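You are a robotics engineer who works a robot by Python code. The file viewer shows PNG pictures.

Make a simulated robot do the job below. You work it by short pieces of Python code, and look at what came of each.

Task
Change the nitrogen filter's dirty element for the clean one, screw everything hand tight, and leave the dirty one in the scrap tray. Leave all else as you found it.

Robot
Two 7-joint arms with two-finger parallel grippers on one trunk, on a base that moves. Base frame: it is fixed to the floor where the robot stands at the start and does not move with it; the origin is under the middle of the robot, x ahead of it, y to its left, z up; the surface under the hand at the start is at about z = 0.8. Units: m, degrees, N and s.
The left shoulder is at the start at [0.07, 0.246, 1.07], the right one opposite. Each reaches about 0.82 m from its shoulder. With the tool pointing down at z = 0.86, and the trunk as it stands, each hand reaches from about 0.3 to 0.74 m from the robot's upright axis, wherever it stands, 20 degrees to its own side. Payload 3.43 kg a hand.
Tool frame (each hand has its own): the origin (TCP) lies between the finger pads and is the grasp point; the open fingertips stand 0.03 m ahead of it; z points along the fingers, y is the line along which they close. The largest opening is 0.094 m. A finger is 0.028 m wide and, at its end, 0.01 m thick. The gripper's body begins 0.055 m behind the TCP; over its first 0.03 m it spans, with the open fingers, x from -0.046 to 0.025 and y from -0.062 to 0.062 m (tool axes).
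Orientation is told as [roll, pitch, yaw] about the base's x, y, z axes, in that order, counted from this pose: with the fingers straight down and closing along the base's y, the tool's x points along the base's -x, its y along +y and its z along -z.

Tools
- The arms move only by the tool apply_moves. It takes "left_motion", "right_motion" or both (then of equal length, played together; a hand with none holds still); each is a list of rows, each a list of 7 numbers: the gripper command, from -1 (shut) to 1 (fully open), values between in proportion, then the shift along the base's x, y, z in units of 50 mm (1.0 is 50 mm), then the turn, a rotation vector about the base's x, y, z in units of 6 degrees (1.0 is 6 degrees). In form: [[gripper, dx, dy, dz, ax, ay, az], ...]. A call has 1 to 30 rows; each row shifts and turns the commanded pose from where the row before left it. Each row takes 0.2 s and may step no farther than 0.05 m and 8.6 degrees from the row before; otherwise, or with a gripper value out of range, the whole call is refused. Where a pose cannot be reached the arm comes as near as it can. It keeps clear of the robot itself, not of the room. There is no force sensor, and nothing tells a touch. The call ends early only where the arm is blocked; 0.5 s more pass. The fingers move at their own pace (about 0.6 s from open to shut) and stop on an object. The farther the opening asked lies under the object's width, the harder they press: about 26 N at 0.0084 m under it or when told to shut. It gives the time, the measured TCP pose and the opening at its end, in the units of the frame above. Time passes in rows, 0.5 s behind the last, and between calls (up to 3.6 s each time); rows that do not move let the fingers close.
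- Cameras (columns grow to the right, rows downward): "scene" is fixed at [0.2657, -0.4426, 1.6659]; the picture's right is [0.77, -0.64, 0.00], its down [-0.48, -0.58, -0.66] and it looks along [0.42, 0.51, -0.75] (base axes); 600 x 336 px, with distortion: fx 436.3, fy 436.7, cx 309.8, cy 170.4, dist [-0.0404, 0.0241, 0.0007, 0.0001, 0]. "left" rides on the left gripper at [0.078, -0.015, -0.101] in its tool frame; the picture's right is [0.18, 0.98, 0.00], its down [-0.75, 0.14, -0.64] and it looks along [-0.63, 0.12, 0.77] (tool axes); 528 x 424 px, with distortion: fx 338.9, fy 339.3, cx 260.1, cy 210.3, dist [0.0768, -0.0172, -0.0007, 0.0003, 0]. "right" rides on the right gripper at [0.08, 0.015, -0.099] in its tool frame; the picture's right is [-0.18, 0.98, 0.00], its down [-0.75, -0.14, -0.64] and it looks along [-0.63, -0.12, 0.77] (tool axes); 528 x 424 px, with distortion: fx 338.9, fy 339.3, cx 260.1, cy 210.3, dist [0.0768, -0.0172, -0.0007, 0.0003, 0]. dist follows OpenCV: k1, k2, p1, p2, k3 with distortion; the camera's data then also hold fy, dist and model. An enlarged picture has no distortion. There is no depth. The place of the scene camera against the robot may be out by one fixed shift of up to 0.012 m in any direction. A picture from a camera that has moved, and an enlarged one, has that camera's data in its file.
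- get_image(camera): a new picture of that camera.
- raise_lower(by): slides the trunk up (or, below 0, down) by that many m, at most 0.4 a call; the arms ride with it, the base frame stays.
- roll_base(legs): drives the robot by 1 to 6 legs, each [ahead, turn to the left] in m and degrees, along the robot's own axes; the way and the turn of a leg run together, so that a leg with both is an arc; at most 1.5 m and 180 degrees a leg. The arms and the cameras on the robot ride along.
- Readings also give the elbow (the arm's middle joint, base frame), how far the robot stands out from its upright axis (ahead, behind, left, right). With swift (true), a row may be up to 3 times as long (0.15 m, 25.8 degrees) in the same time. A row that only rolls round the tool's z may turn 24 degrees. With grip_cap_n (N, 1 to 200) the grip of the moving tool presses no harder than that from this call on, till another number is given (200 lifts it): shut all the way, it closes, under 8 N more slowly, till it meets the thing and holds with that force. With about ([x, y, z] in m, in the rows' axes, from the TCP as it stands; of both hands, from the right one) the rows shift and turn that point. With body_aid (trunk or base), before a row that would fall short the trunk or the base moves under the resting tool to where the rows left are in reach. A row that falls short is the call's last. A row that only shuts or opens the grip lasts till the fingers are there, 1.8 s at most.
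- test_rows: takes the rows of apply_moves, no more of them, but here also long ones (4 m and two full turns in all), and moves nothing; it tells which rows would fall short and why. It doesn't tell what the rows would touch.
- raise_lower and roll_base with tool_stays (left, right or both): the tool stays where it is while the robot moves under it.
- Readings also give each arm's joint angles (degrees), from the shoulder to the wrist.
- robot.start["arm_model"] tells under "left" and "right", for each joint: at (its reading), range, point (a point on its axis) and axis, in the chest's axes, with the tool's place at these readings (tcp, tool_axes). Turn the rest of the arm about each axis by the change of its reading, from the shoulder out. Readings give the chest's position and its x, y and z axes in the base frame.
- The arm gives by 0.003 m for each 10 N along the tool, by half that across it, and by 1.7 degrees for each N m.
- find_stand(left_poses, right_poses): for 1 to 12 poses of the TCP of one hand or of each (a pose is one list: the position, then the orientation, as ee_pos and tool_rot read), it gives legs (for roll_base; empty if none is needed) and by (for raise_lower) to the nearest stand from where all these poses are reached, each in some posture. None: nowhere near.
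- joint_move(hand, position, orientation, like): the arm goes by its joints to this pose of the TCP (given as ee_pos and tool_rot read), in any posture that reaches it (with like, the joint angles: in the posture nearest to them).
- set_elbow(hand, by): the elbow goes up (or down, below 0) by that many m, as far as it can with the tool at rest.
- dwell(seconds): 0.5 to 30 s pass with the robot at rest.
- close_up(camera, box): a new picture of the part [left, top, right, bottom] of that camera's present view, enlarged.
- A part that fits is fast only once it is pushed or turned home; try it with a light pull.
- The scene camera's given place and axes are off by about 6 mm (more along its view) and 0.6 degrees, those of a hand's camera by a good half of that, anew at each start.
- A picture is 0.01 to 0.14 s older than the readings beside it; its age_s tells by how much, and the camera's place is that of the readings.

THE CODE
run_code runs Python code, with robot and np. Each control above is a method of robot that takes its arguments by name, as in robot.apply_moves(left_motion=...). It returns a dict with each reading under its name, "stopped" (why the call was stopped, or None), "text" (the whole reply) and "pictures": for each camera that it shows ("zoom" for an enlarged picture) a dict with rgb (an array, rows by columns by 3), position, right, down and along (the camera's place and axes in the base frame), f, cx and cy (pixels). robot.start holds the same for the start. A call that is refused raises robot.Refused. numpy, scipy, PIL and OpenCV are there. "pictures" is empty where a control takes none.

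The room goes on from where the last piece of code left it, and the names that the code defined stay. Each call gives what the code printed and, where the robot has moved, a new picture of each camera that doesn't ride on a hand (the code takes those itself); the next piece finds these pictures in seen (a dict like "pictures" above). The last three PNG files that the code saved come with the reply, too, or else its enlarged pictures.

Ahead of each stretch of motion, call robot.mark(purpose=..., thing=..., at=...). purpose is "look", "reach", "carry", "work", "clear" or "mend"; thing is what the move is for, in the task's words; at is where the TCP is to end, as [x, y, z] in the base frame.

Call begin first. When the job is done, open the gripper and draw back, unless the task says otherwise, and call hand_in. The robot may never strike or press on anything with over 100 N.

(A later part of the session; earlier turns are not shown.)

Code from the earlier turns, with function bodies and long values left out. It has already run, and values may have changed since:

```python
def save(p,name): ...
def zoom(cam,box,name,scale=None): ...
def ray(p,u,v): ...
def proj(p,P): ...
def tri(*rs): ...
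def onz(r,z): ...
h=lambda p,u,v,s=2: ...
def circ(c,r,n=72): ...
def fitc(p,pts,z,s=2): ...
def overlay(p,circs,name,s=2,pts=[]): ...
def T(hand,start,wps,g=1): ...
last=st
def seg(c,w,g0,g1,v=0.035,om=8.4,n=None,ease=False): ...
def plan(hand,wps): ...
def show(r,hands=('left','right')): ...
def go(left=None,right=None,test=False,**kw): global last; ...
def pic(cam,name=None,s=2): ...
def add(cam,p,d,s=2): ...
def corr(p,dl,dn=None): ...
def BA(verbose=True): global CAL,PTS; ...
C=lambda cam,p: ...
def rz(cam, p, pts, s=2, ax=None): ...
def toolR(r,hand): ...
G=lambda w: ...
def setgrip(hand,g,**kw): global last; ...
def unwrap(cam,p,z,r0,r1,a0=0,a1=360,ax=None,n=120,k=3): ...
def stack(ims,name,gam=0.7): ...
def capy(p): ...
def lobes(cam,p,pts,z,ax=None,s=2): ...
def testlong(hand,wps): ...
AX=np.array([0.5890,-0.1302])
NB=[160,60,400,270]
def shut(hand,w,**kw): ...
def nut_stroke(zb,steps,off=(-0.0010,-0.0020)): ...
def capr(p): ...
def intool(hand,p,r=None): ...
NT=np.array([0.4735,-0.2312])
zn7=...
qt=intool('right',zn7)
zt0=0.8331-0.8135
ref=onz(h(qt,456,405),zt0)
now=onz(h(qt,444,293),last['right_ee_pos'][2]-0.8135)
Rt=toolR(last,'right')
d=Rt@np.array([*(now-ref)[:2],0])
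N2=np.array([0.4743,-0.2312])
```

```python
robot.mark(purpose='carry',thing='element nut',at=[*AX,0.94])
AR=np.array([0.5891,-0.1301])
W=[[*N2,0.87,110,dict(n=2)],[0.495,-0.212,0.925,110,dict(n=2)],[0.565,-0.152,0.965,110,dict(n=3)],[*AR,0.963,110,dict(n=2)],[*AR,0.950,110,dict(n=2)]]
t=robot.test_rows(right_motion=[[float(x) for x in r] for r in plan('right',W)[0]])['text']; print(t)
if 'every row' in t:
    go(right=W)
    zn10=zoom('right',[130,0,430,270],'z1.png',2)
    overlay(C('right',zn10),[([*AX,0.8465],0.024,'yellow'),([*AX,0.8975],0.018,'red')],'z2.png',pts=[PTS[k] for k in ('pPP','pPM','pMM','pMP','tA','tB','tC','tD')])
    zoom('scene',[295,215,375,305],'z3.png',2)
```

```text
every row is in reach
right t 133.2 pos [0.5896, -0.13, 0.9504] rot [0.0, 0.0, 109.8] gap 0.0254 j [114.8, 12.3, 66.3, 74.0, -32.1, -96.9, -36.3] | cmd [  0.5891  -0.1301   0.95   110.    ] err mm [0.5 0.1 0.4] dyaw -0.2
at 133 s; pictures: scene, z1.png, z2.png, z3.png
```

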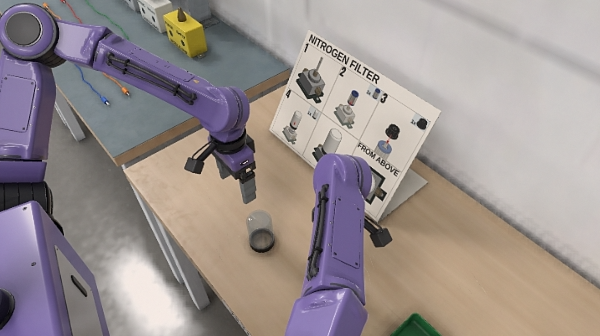

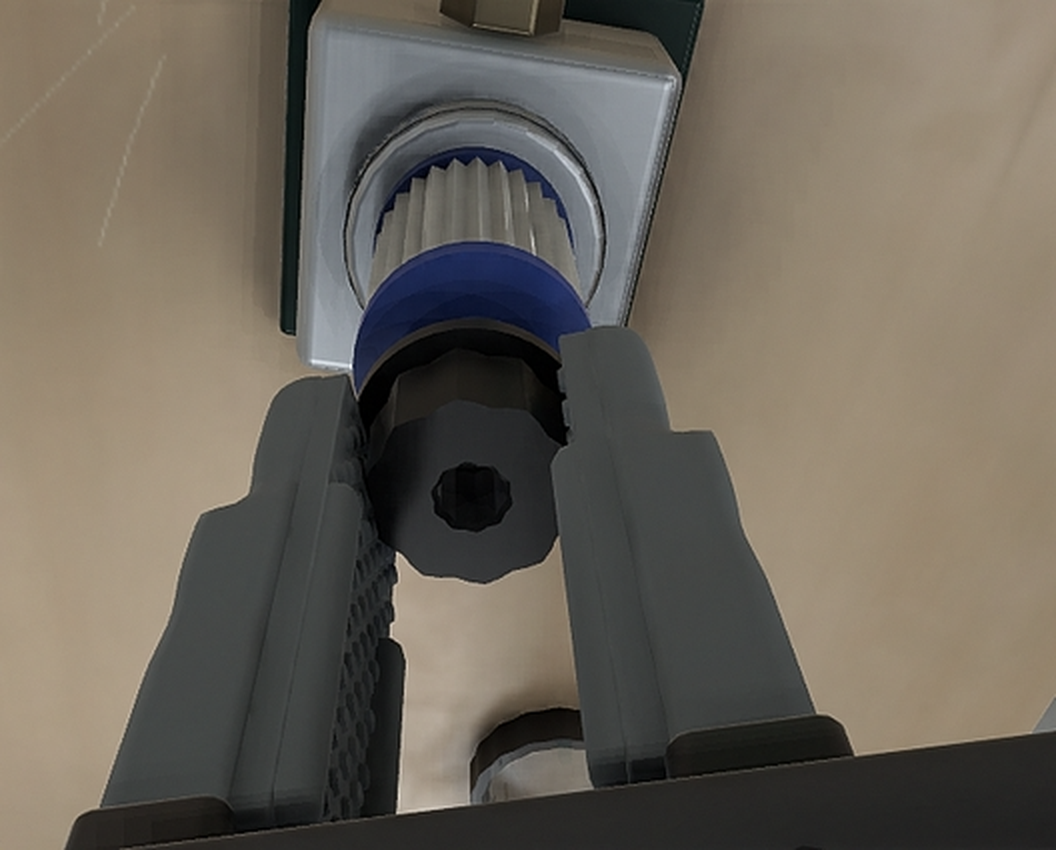

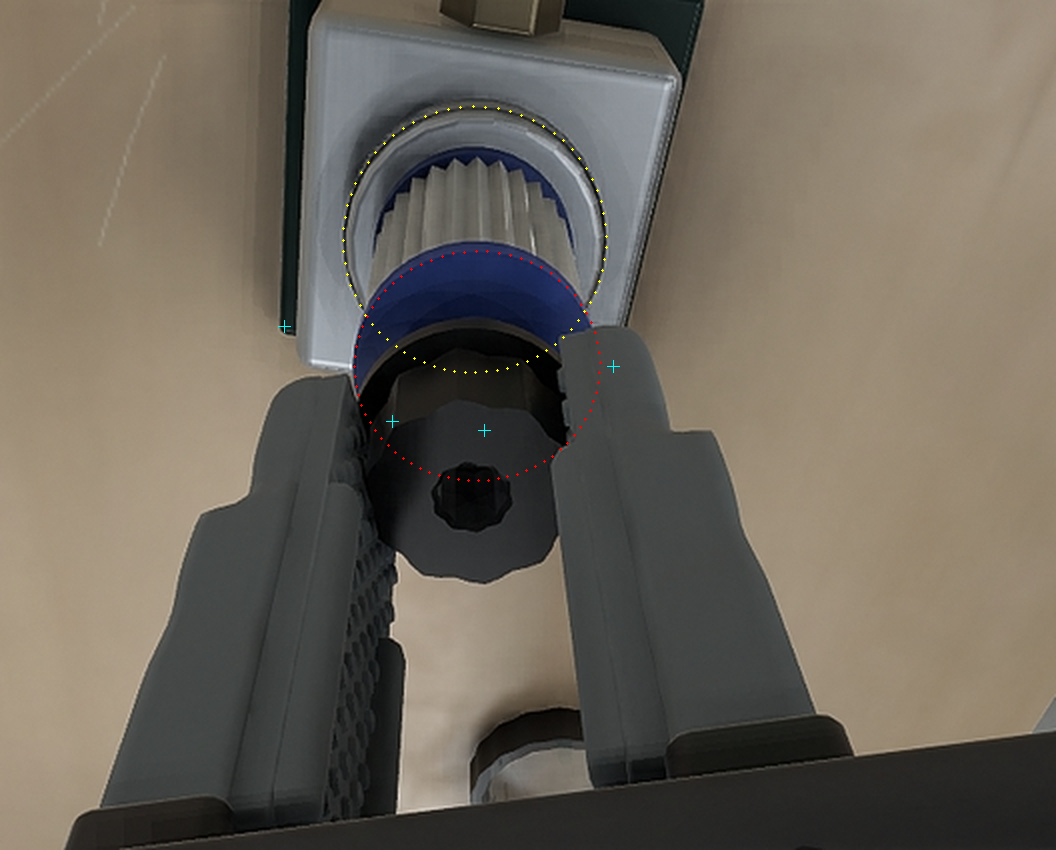

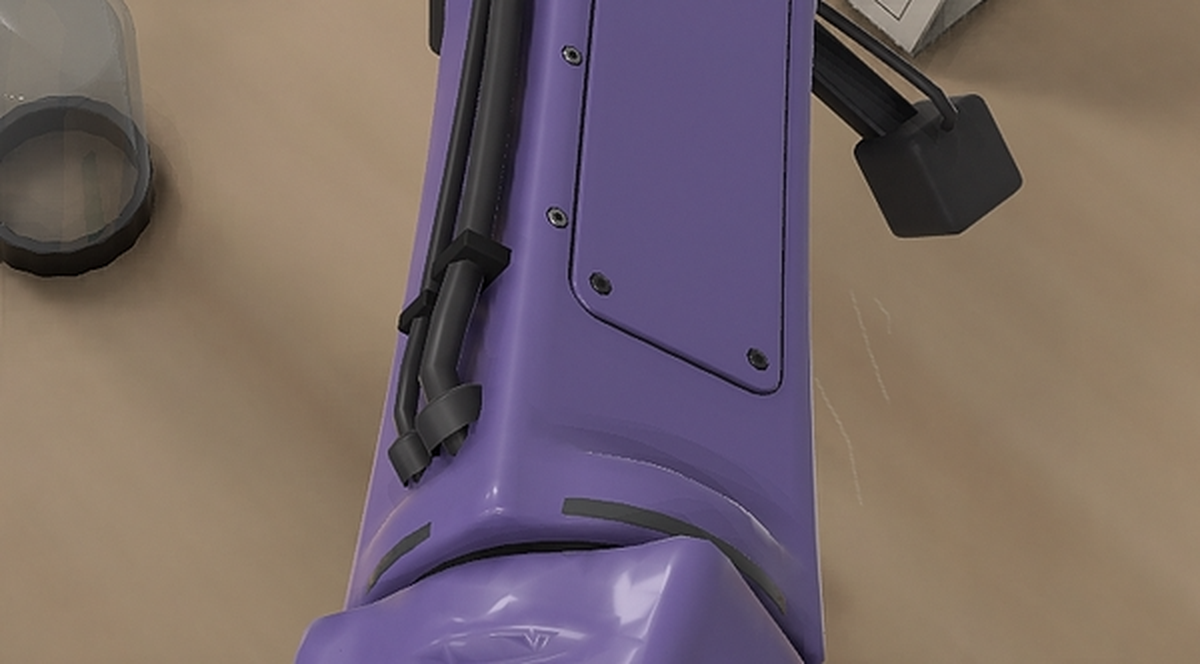

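```python
p=zoom('right',NB,'z1.png',2); y=capr(p); qt=intool('right',p)
def edge(v,tz): return onz(h(qt,456,v),tz-0.8945)
print(y, edge(y,last['right_ee_pos'][2]), edge(128.9,0.9369),edge(121.7,0.9381),edge(134.6,0.9355))
# bottom cap (on the spigot) and boss sides
print('boss now',fitc(qt,[(288,30),(283,80),(295,140),(617,50),(620,90),(608,150)],last['right_ee_pos'][2]-0.8455)[:2])
```

```text
75.3 [0.0181 0.0032 0.0559] [0.0175 0.003  0.0424] [0.0177 0.0031 0.0436] [0.0174 0.003  0.041 ]
boss now (array([-0.0011, -0.0007]), np.float64(0.0244))
at 133 s; pictures: z1.png
```

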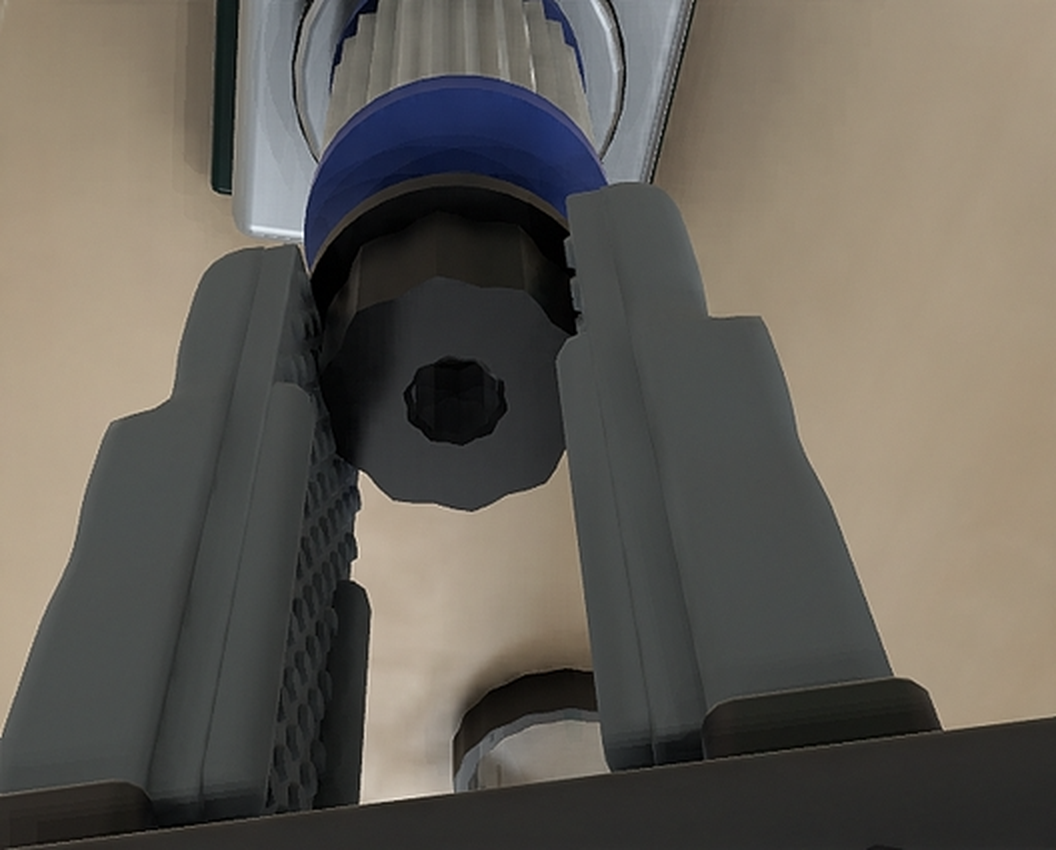

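```python
go(right=[[*AR,0.9378,110,dict(n=5)]])
p=zoom('right',NB,'z1.png',2); print(capr(p))
```

```text
right t 134.5 pos [0.5881, -0.1297, 0.9388] rot [0.1, 0.0, 109.8] gap 0.0254 j [112.9, 12.9, 67.2, 74.6, -34.2, -96.6, -35.8] | cmd [  0.5891  -0.1301   0.9378 110.    ] err mm [-1.   0.4  1. ] dyaw -0.2
116.1
at 134 s; pictures: scene, z1.png
```

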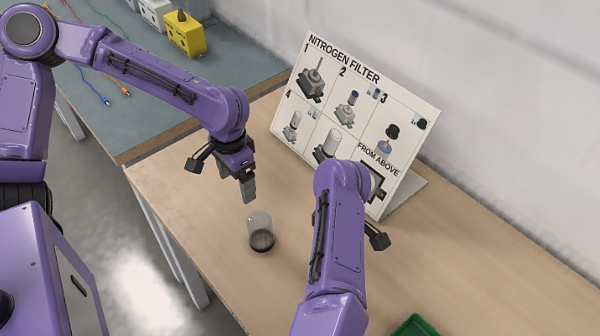

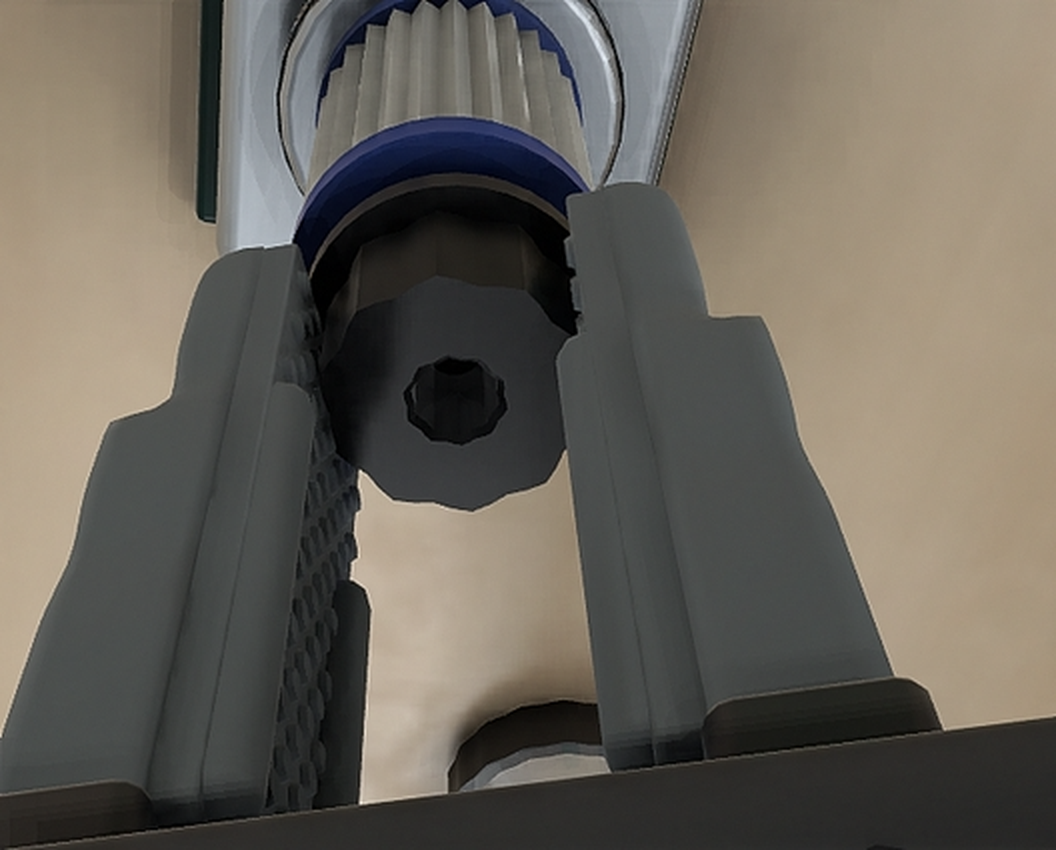

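```python
robot.mark(purpose='work',thing='element nut',at=[*AX,0.937])
go(right=[[*AR,0.9370,70,dict(om=10)],[*AR,0.9365,-10,dict(om=20)]])
p=zoom('right',NB,'z1.png',2); print(capr(p))
go(right=[[*AR,0.9360,-125,dict(om=23.5)]])
p=zoom('right',NB,'z2.png',2); print(capr(p))
```

```text
right t 136.6 pos [0.5886, -0.1307, 0.9381] rot [0.2, 0.0, -10.2] gap 0.0254 j [129.3, 1.0, 40.7, 74.7, -11.4, -79.0, 65.0] | cmd [  0.5891  -0.1301   0.9365 -10.    ] err mm [-0.5 -0.6  1.6] dyaw -0.2
124.5
right t 138.1 pos [0.5881, -0.1308, 0.9375] rot [0.2, 0.0, -125.1] gap 0.0254 j [139.0, -15.7, 19.1, 74.8, 18.6, -72.7, 160.3] | cmd [   0.5891   -0.1301    0.936  -125.    ] err mm [-1.  -0.7  1.5] dyaw -0.1
121.3
at 138 s; pictures: scene, z1.png, z2.png
```

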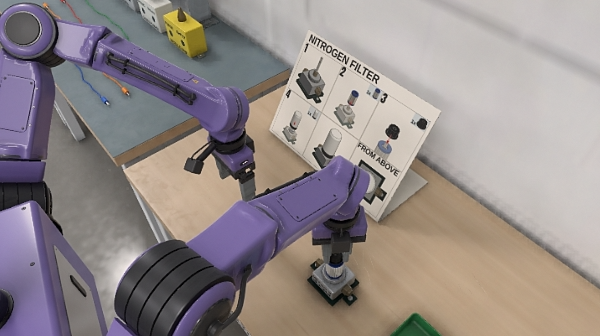

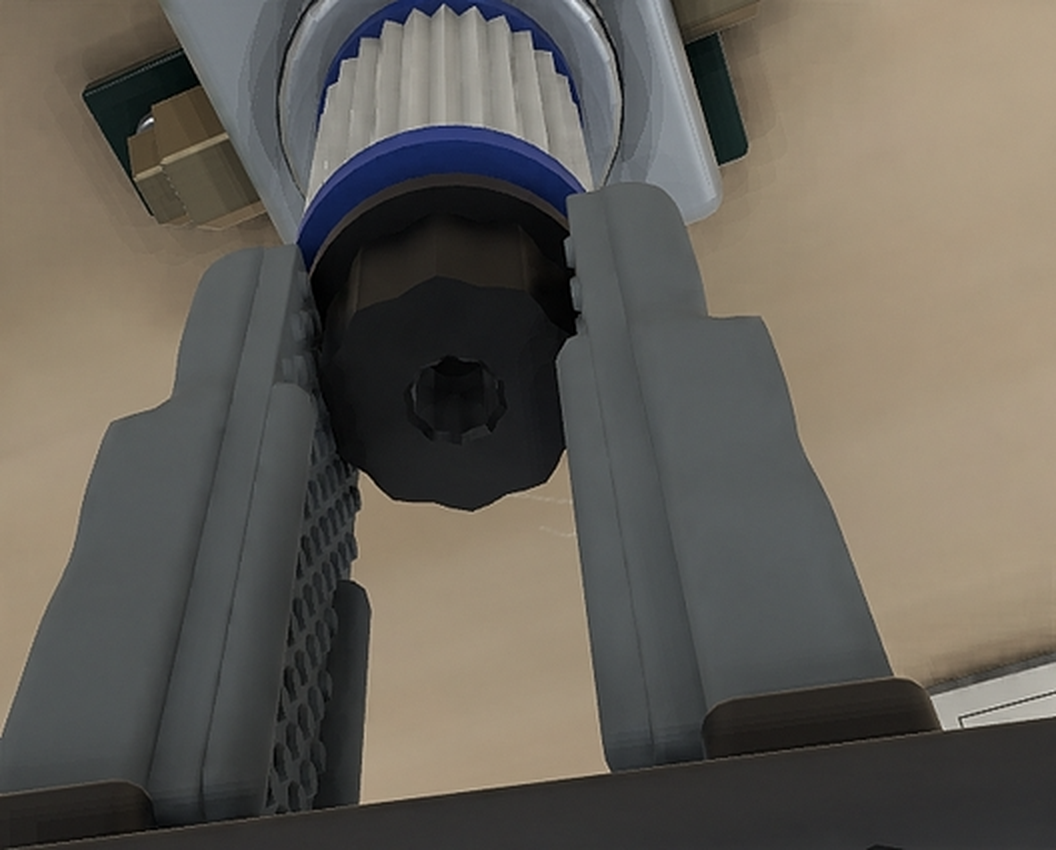

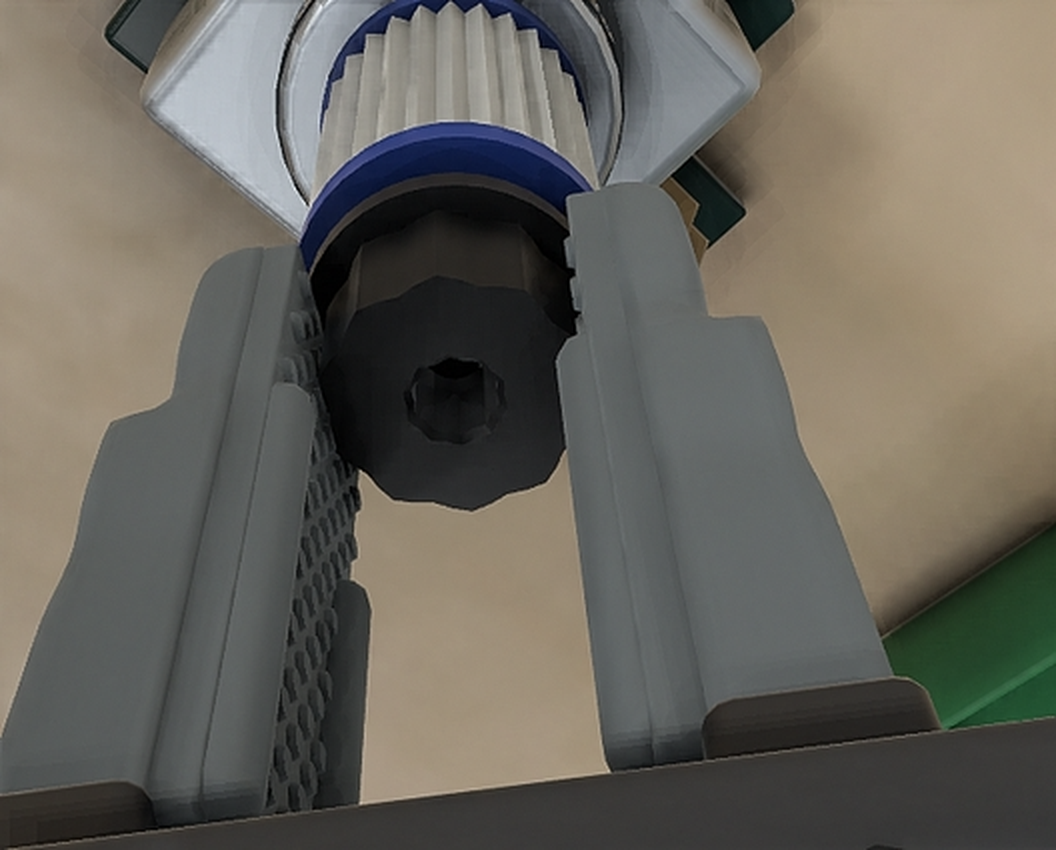

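```python
AXR=np.array([0.5888,-0.1302])
def regrip(hand,A,zb,y_from,y_to,wopen,wheld,off,axis):
    A2=A+off
    r=go(**{hand:[[*A,zb,y_from,dict(n=1,g=G(wopen))],[*A,zb,y_from,dict(n=2)],[*A2,zb,y_to,dict(om=23.0)]]})
    e=np.array(r[hand+'_ee_pos'])-np.array([*axis,zb])
    if np.linalg.norm(e[:2])>0.0013 or e[2]<-0.0008:
        A2=A2-0.8*e[:2]; go(**{hand:[[*A2,zb-min(e[2],0),y_to,dict(n=1,g=G(wopen-0.005))]]})
    shut(hand,wheld); return A2-A
offR=np.zeros(2)
def nut_in(zb,to=-125):
    global offR
    offR=regrip('right',AR,zb,-125,235,0.040,0.0268,offR,AXR)
    p=zoom('right',NB,'z1.png',2); print(capr(p))
    assert last['right_finger_gap']<0.0268
    go(right=[[*AR,zb-0.0005-0.0015*(235-to)/360,to,dict(om=23.0)]])
    p=zoom('right',NB,'z2.png',2); print(capr(p)); return p
robot.mark(purpose='work',thing='element nut',at=[*AX,0.936])
p=nut_in(0.9383)
```

```text
right t 142.5 pos [0.5885, -0.129, 0.9365] rot [0.1, -0.1, -125.1] gap 0.0402 j [95.2, 16.0, 92.0, 74.9, -47.4, -116.3, -147.2] | cmd [ 5.891e-01 -1.301e-01  9.383e-01  2.350e+02] err mm [-0.6  1.1 -1.8] dyaw -0.1
right t 143.2 pos [0.5888, -0.131, 0.9386] rot [0.1, -0.1, -125.1] gap 0.0352 j [95.5, 16.2, 92.0, 74.8, -47.0, -116.5, -147.3] | cmd [ 5.893e-01 -1.311e-01  9.401e-01  2.350e+02] err mm [-0.5  0.1 -1.5] dyaw -0.1
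right t 143.8 pos [0.5885, -0.1307, 0.9386] rot [0.1, -0.1, -125.1] gap 0.0253 j [95.4, 16.1, 92.0, 74.8, -47.0, -116.5, -147.3] | cmd [ 5.893e-01 -1.311e-01  9.401e-01  2.350e+02] err mm [-0.8  0.4 -1.5] dyaw -0.1
117.6
right t 147.6 pos [0.589, -0.1307, 0.9391] rot [0.1, -0.2, -125.6] gap 0.0253 j [138.8, -15.9, 18.9, 74.4, 19.0, -73.2, 160.9] | cmd [   0.5891   -0.1301    0.9363 -125.    ] err mm [-0.1 -0.6  2.8] dyaw -0.6
121.6
at 148 s; pictures: scene, z1.png, z2.png
```

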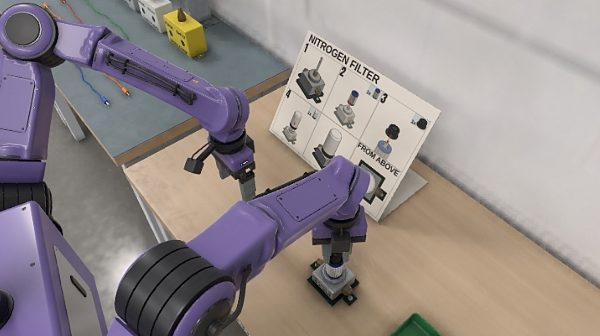

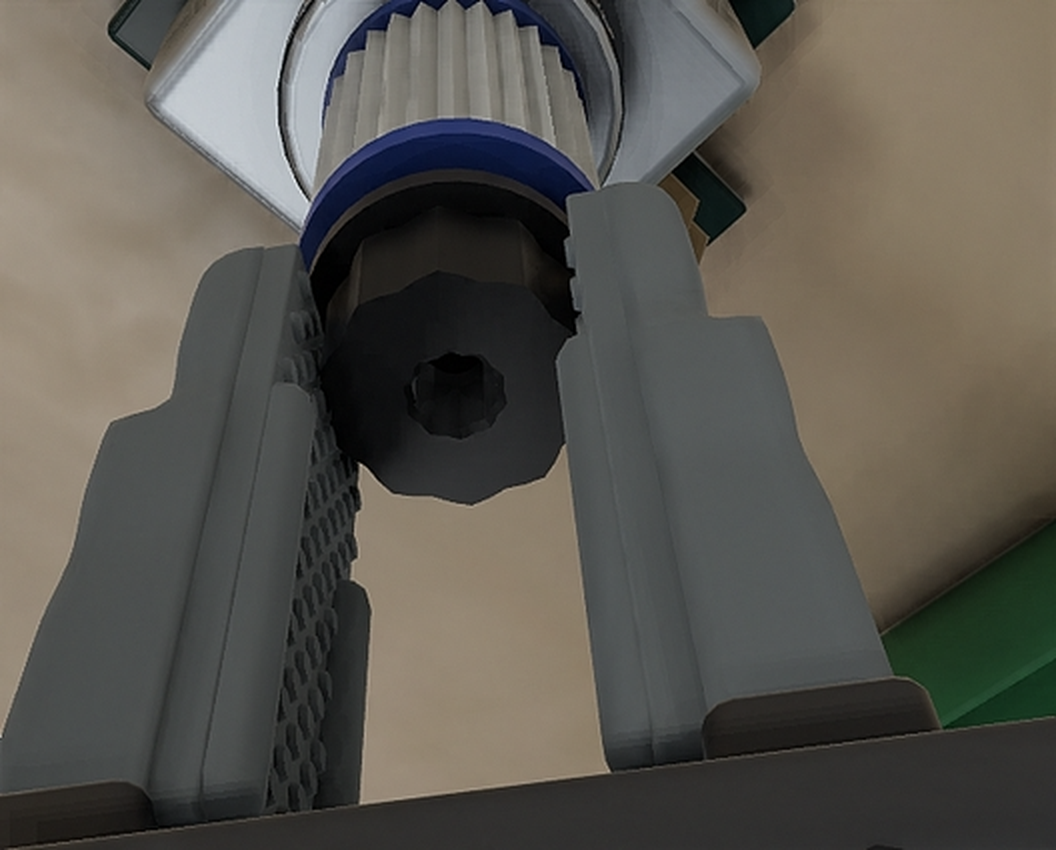

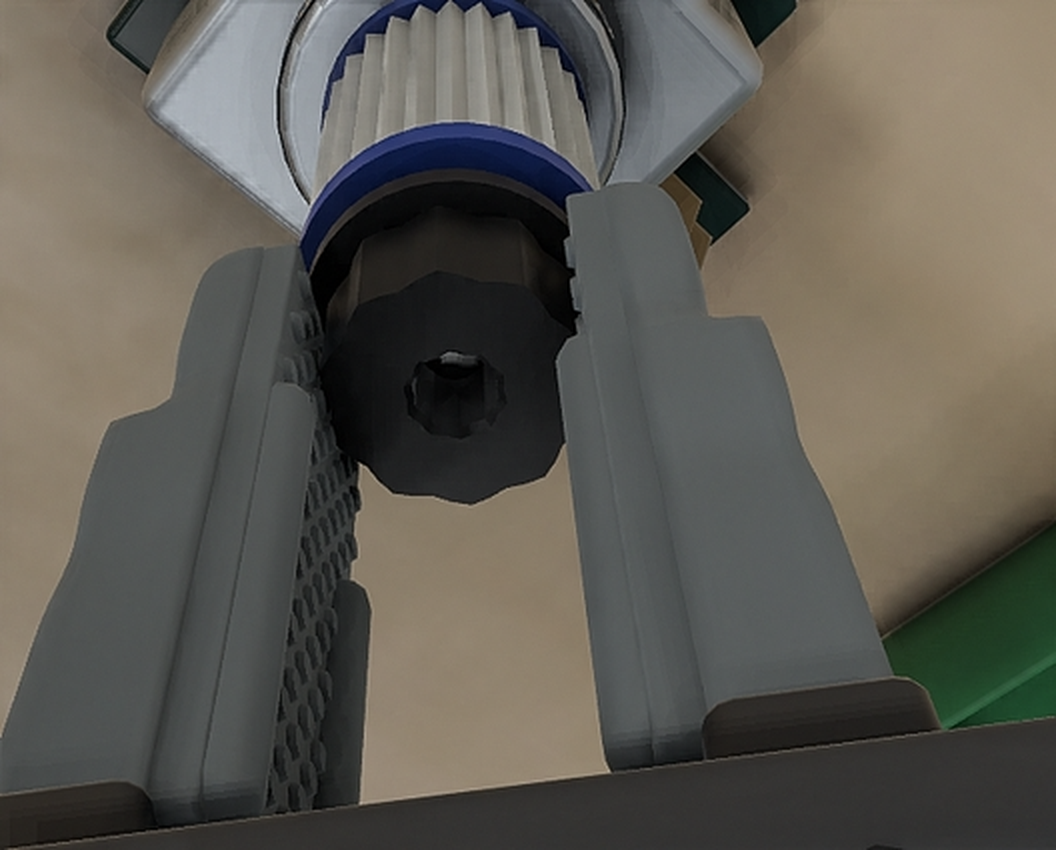

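```python
def regrip(hand,A,zb,y_from,y_to,wopen,wheld,off,axis):
    T_=np.array([*A,zb])+off
    r=go(**{hand:[[*A,zb,y_from,dict(n=1,g=G(wopen))],[*A,zb,y_from,dict(n=2)],[*T_,y_to,dict(om=23.0)]]})
    e=np.array(r[hand+'_ee_pos'])-np.array([*axis,zb])
    if np.linalg.norm(e[:2])>0.0016 or e[2]<-0.0012:
        T_=T_-0.8*e; go(**{hand:[[*T_,y_to,dict(n=1,g=G(wopen-0.005))]]})
    shut(hand,wheld); return T_-np.array([*A,zb])
offR=np.array([0.0002,-0.0009,0.0014])
def nut_in(zb,to=-125):
    global offR
    offR=regrip('right',AR,zb,-125,235,0.040,0.0268,offR,AXR)
    p=zoom('right',NB,'z1.png',2); print(capr(p))
    assert last['right_finger_gap']<0.0268
    go(right=[[*AR,zb-0.0003-0.00125*(235-to)/360,to,dict(om=23.0)]])
    p=zoom('right',NB,'z2.png',2); print(capr(p)); return p
robot.mark(purpose='work',thing='element nut',at=[*AX,0.934])
p=nut_in(0.9370); save(p,'z3.png')
p=nut_in(0.9358)
```

```text
right t 152.2 pos [0.59, -0.1311, 0.9385] rot [-0.2, 0.1, -125.1] gap 0.0403 j [94.9, 16.2, 92.8, 74.7, -47.3, -116.9, -147.3] | cmd [ 5.893e-01 -1.310e-01  9.384e-01  2.350e+02] err mm [ 0.7 -0.1  0.1] dyaw -0.1
right t 152.8 pos [0.5885, -0.1318, 0.9396] rot [-0.3, 0.1, -125.0] gap 0.0255 j [94.9, 16.2, 92.8, 74.6, -47.1, -116.9, -147.3] | cmd [ 5.893e-01 -1.310e-01  9.384e-01  2.350e+02] err mm [-0.8 -0.8  1.2] dyaw 0.0
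123.0
right t 156.6 pos [0.5895, -0.1309, 0.9374] rot [0.0, 0.3, -125.6] gap 0.0255 j [139.0, -15.8, 18.7, 74.8, 19.3, -72.5, 160.2] | cmd [   0.5891   -0.1301    0.9355 -125.    ] err mm [ 0.4 -0.8  1.9] dyaw -0.6
127.7
right t 161.3 pos [0.5892, -0.1313, 0.9369] rot [0.0, 0.0, -124.9] gap 0.0402 j [96.1, 16.2, 91.4, 74.6, -46.5, -115.9, -148.0] | cmd [ 5.893e-01 -1.310e-01  9.372e-01  2.350e+02] err mm [-0.1 -0.3 -0.3] dyaw 0.1
right t 161.8 pos [0.5887, -0.131, 0.9367] rot [-0.3, 0.1, -124.9] gap 0.0251 j [96.0, 16.2, 91.4, 74.6, -46.3, -115.9, -148.1] | cmd [ 5.893e-01 -1.310e-01  9.372e-01  2.350e+02] err mm [-0.6  0.  -0.5] dyaw 0.1
129.0
right t 165.6 pos [0.589, -0.1297, 0.9354] rot [-0.2, 0.2, -125.3] gap 0.025 j [138.6, -15.5, 19.1, 74.9, 18.6, -72.2, 160.1] | cmd [   0.5891   -0.1301    0.9342 -125.    ] err mm [-0.1  0.4  1.1] dyaw -0.3
134.0
at 166 s; pictures: scene, z3.png, z1.png, z2.png
```

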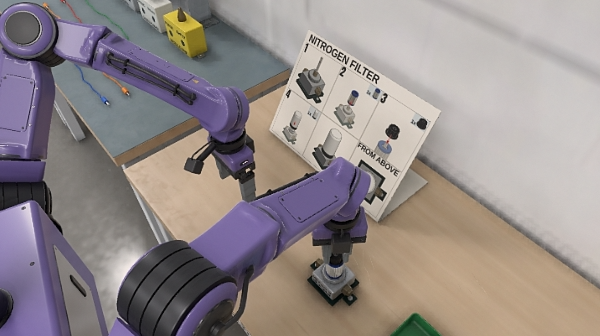

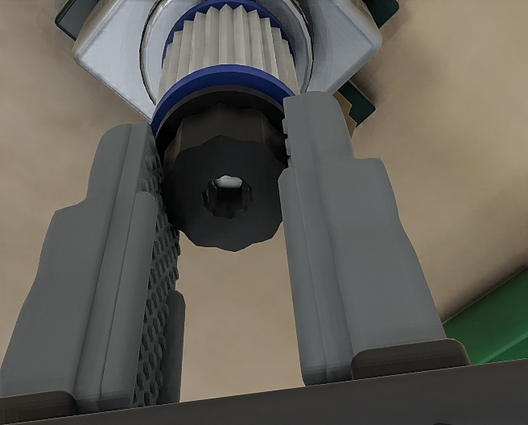

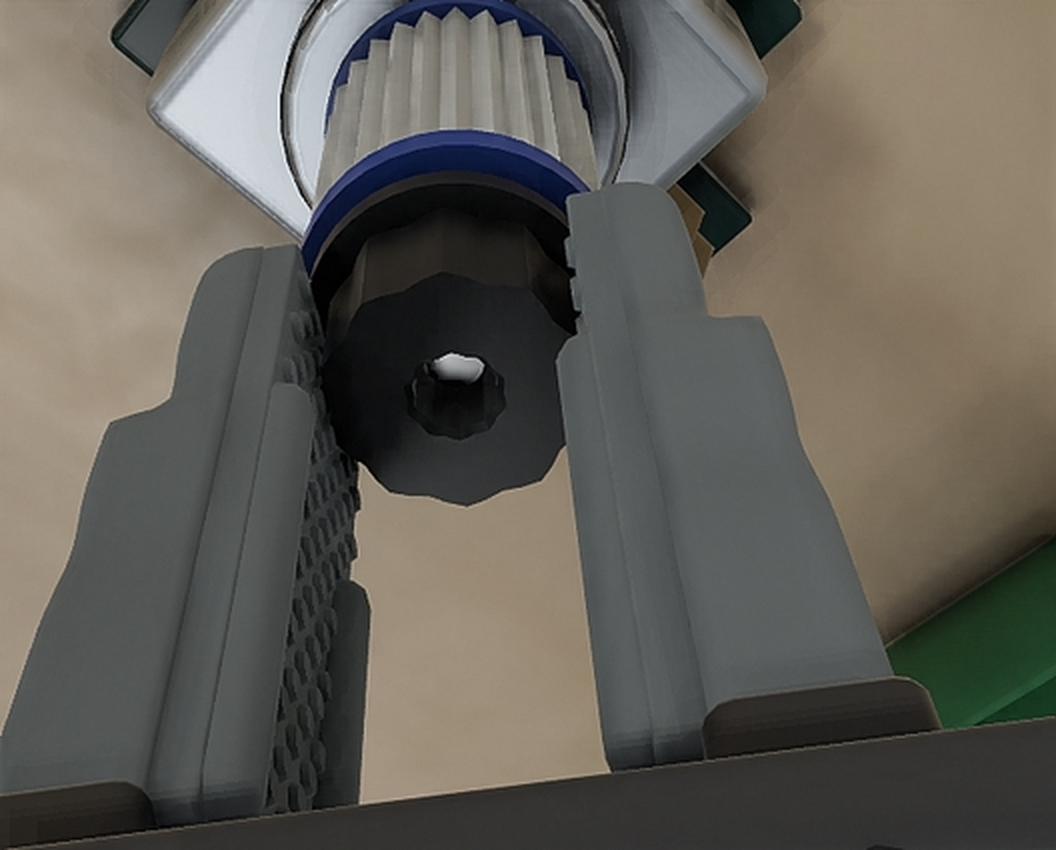

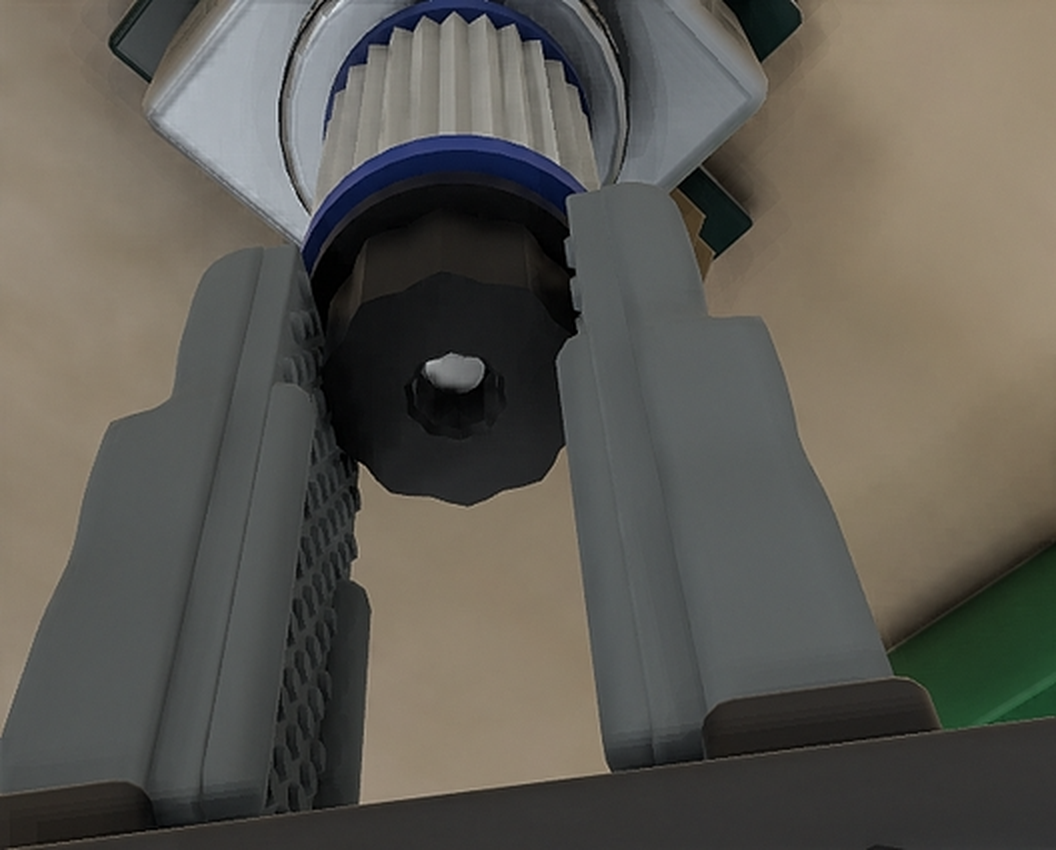

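```python
def nutphase(p):
    a=np.asarray(p['rgb']).astype(float).mean(2)
    xs=np.arange(188,272); ys=[]
    for x in xs:
        c=a[225:270,x]; th=(c[:5].mean()+c[-5:].mean())/2
        k=np.where(c>th)[0]; k=k[0] if len(k) else 1
        ys.append(225+k-1+(th-c[k-1])/(c[k]-c[k-1]+1e-9))
    ys=np.array(ys); u=(xs-227.5); v=(ys-197.5)/0.87
    ang=np.arctan2(u,v); r=np.hypot(u,v)
    A=np.c_[np.ones_like(ang),ang,ang**2,np.cos(10*ang),np.sin(10*ang)]
    c=np.linalg.lstsq(A,r,rcond=None)[0]
    return round(float(np.degrees(np.arctan2(c[4],c[3]))/10),1)
print(nutphase(p))
robot.mark(purpose='work',thing='element nut',at=[*AX,0.934])
zb=0.9346
offR2=regrip('right',AR,zb,-125,127,0.040,0.0268,np.array([0,-0.0004,0.0006]),AXR)
p=zoom('right',NB,'z1.png',2); ph0=nutphase(p); print(capr(p),ph0)
assert last['right_finger_gap']<0.0268
go(right=[[*AR,zb-0.0006,20,dict(om=22)]])
p=zoom('right',NB,'z2.png',2); print(capr(p),nutphase(p))
for yaw in (0,-20,-40):
    go(right=[[*AR,zb-0.0008,yaw,dict(om=7)]])
    p=zoom('right',NB,'z3.png',2); ph=nutphase(p); print(capr(p),ph)
    if abs((ph-ph0+18)%36-18)>4: break
```

```text
5.6
right t 169.2 pos [0.5892, -0.1301, 0.9354] rot [0.1, -0.1, 127.1] gap 0.0403 j [110.4, 13.7, 70.2, 74.6, -36.5, -98.4, -51.5] | cmd [  0.5891  -0.1305   0.9352 127.    ] err mm [0.1 0.4 0.2] dyaw 0.1
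right t 169.8 pos [0.5888, -0.1305, 0.9351] rot [0.2, -0.1, 127.1] gap 0.0258 j [110.4, 13.6, 70.1, 74.6, -36.5, -98.4, -51.5] | cmd [  0.5891  -0.1305   0.9352 127.    ] err mm [-0.3  0.  -0.1] dyaw 0.1
127.7 5.4
right t 171.4 pos [0.5886, -0.1301, 0.9354] rot [0.1, 0.1, 19.8] gap 0.0258 j [125.0, 5.1, 47.9, 74.6, -19.1, -83.1, 41.1] | cmd [ 0.5891 -0.1301  0.934  20.    ] err mm [-0.5  0.   1.4] dyaw -0.2
136.4 5.4
right t 172.4 pos [0.5887, -0.1303, 0.9353] rot [0.1, 0.1, -0.4] gap 0.0258 j [127.0, 2.9, 44.0, 74.6, -15.3, -80.5, 57.9] | cmd [ 0.5891 -0.1301  0.9338  0.    ] err mm [-0.4 -0.2  1.5] dyaw -0.4
137.0 5.5
right t 173.5 pos [0.5889, -0.1305, 0.9352] rot [0.0, -0.1, -19.9] gap 0.0253 j [129.8, -0.2, 39.1, 74.8, -10.1, -77.9, 73.6] | cmd [  0.5891  -0.1301   0.9338 -20.    ] err mm [-0.2 -0.4  1.4] dyaw 0.1
134.2 17.7
at 174 s; pictures: scene, z1.png, z2.png, z3.png
```

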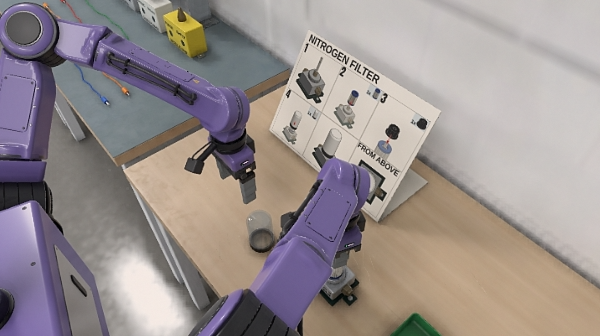

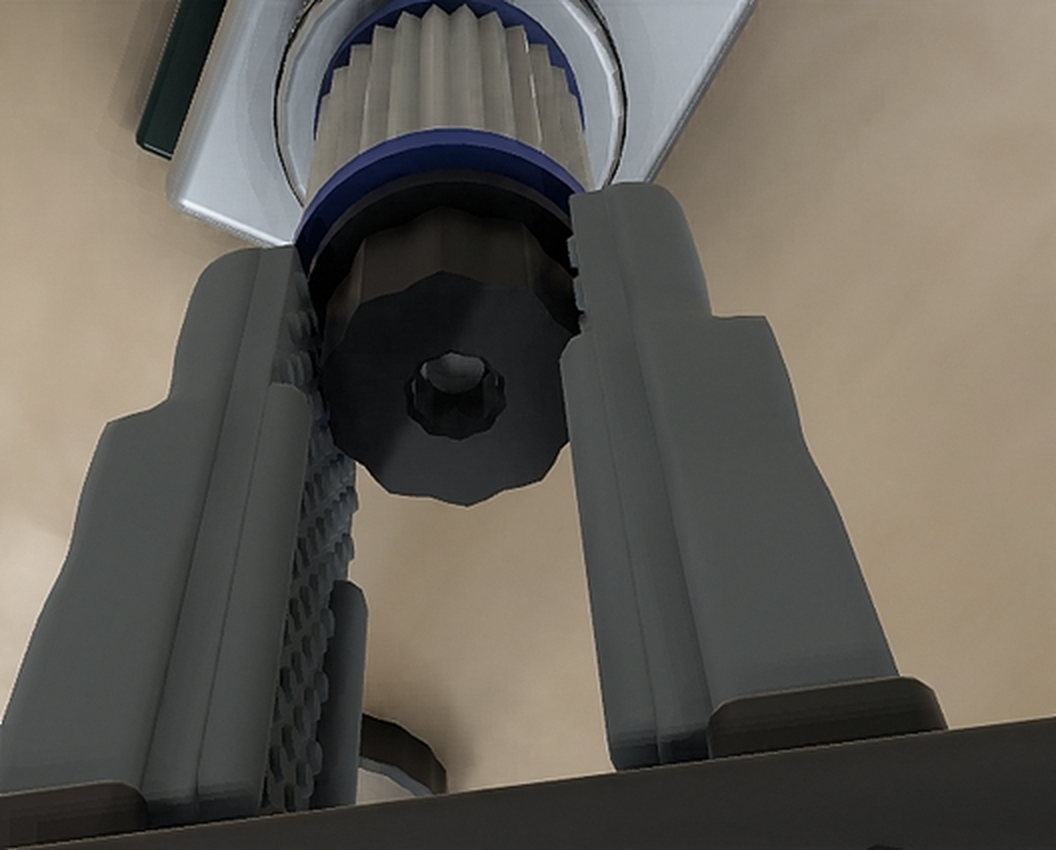

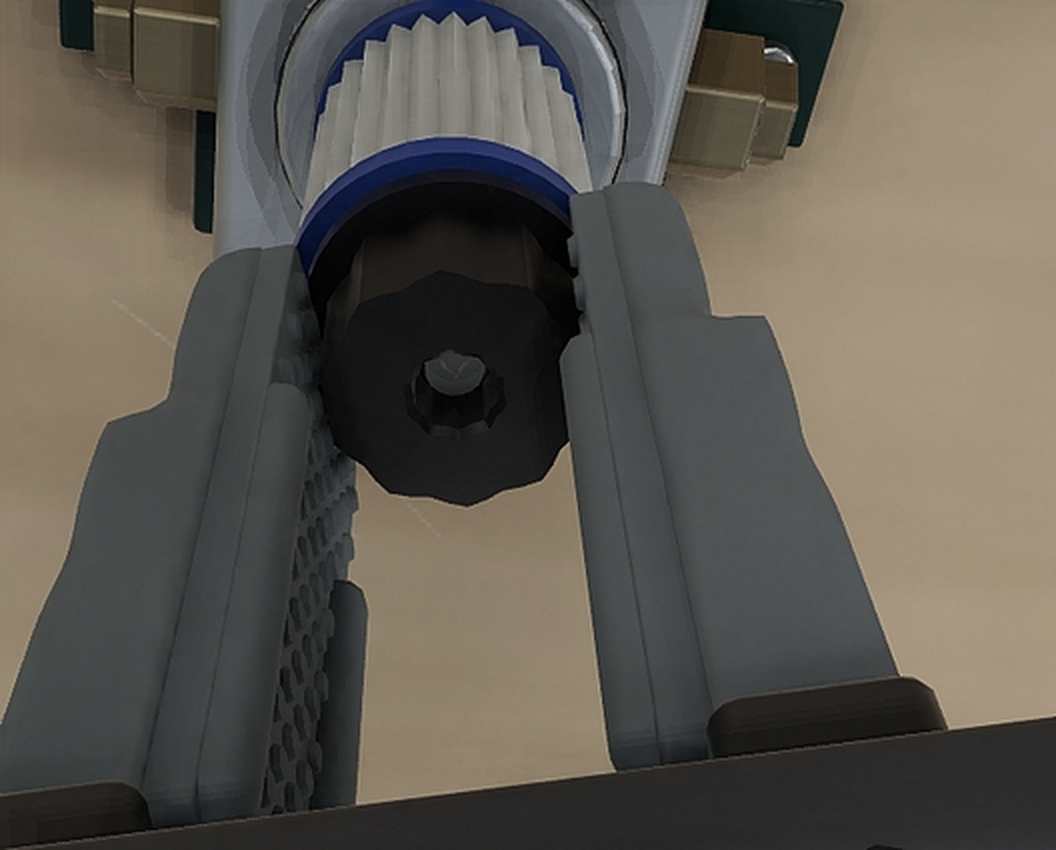

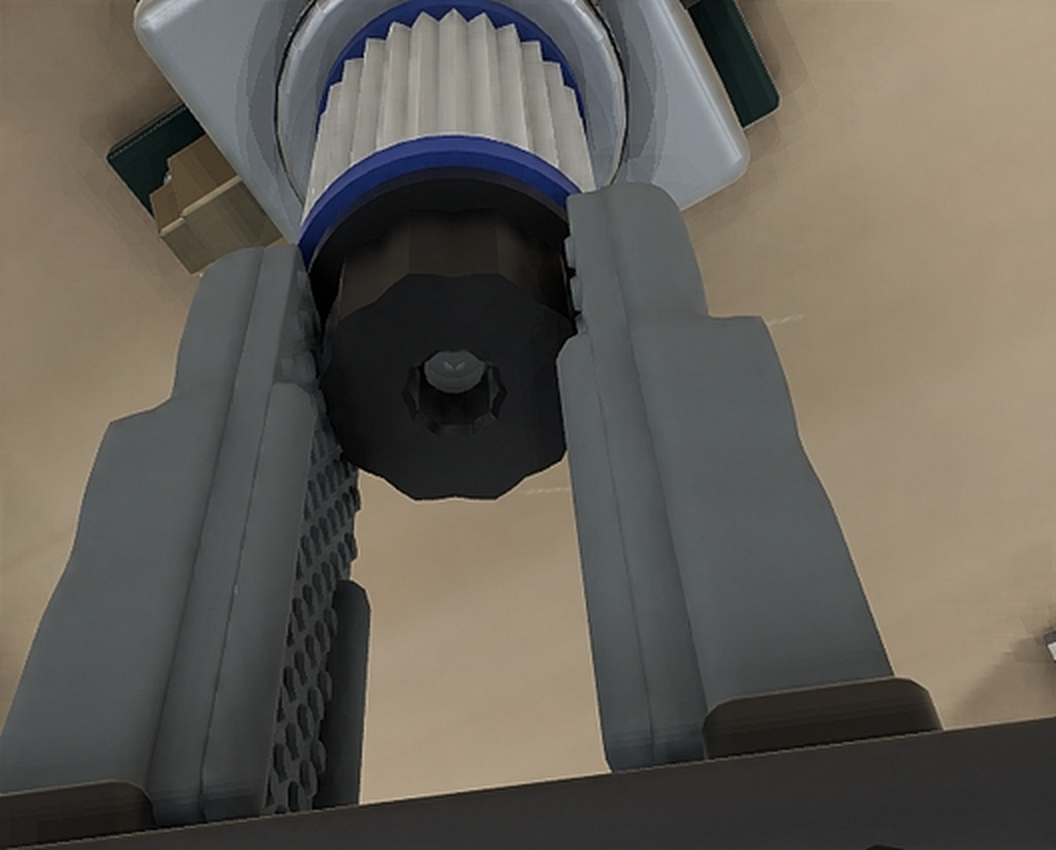

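```python
go(right=[[*AR,zb-0.0008,-36,dict(om=6)]])
p=zoom('right',NB,'z3.png',2); print(capr(p),nutphase(p))
```

```text
right t 174.6 pos [0.5884, -0.1304, 0.9352] rot [-0.1, -0.1, -35.8] gap 0.0257 j [131.2, -2.1, 36.5, 74.7, -6.8, -76.9, 87.4] | cmd [  0.5891  -0.1301   0.9338 -36.    ] err mm [-0.7 -0.3  1.4] dyaw 0.2
138.9 -8.1
at 175 s; pictures: scene, z3.png
```

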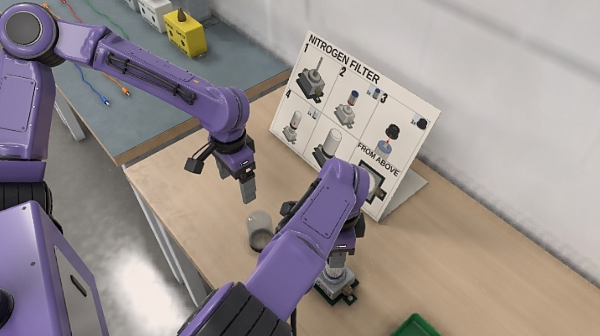

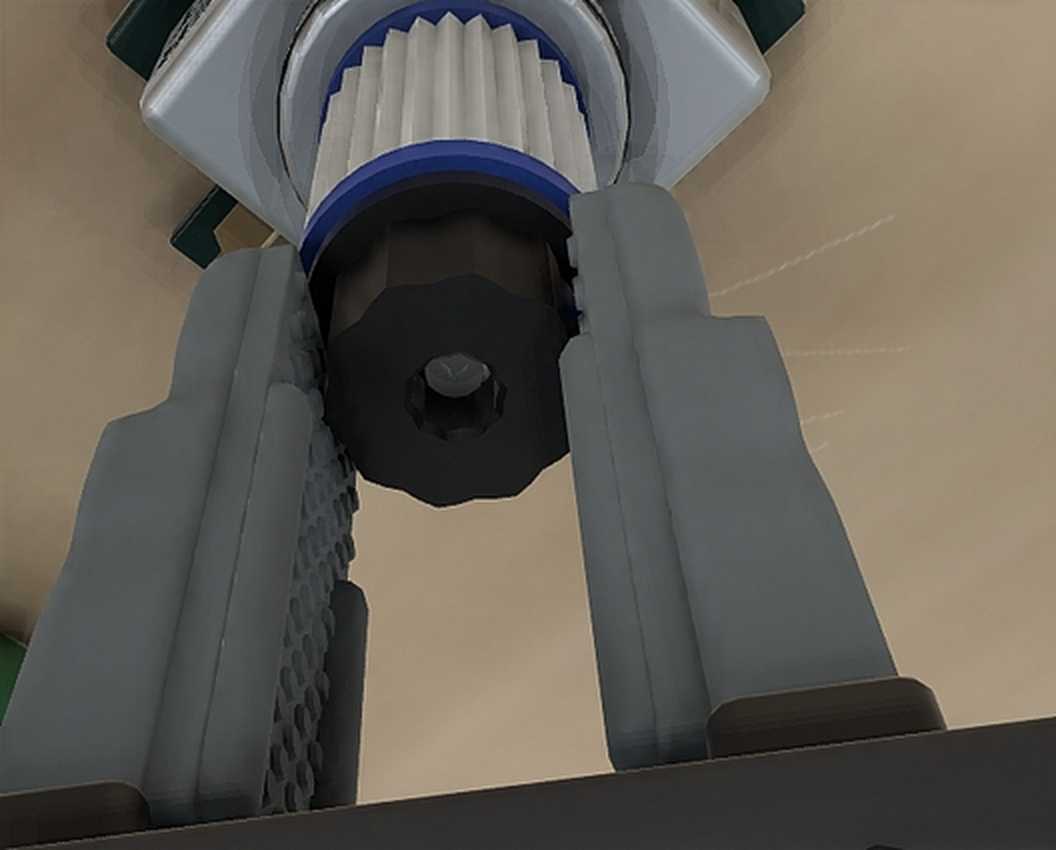

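```python
prev=(-35.8-8.1)%36
for yaw in (-54,-72):
    go(right=[[*AR,zb-0.0008,yaw,dict(om=6)]])
    p=zoom('right',NB,'z3.png',2); w=(last['right_tool_rot'][2]+nutphase(p))%36; d=(w-prev+18)%36-18; print(capr(p),nutphase(p),'nut moved',round(d,1)); prev=w
    if d>-2: break
```

```text
right t 175.7 pos [0.5886, -0.1306, 0.9339] rot [-0.1, -0.3, -53.9] gap 0.0255 j [133.3, -5.1, 32.3, 74.7, -1.4, -75.1, 101.8] | cmd [  0.5891  -0.1301   0.9338 -54.    ] err mm [-0.5 -0.5  0.1] dyaw 0.1
144.7 10.4 nut moved 0.4
at 176 s; pictures: scene, z3.png
```

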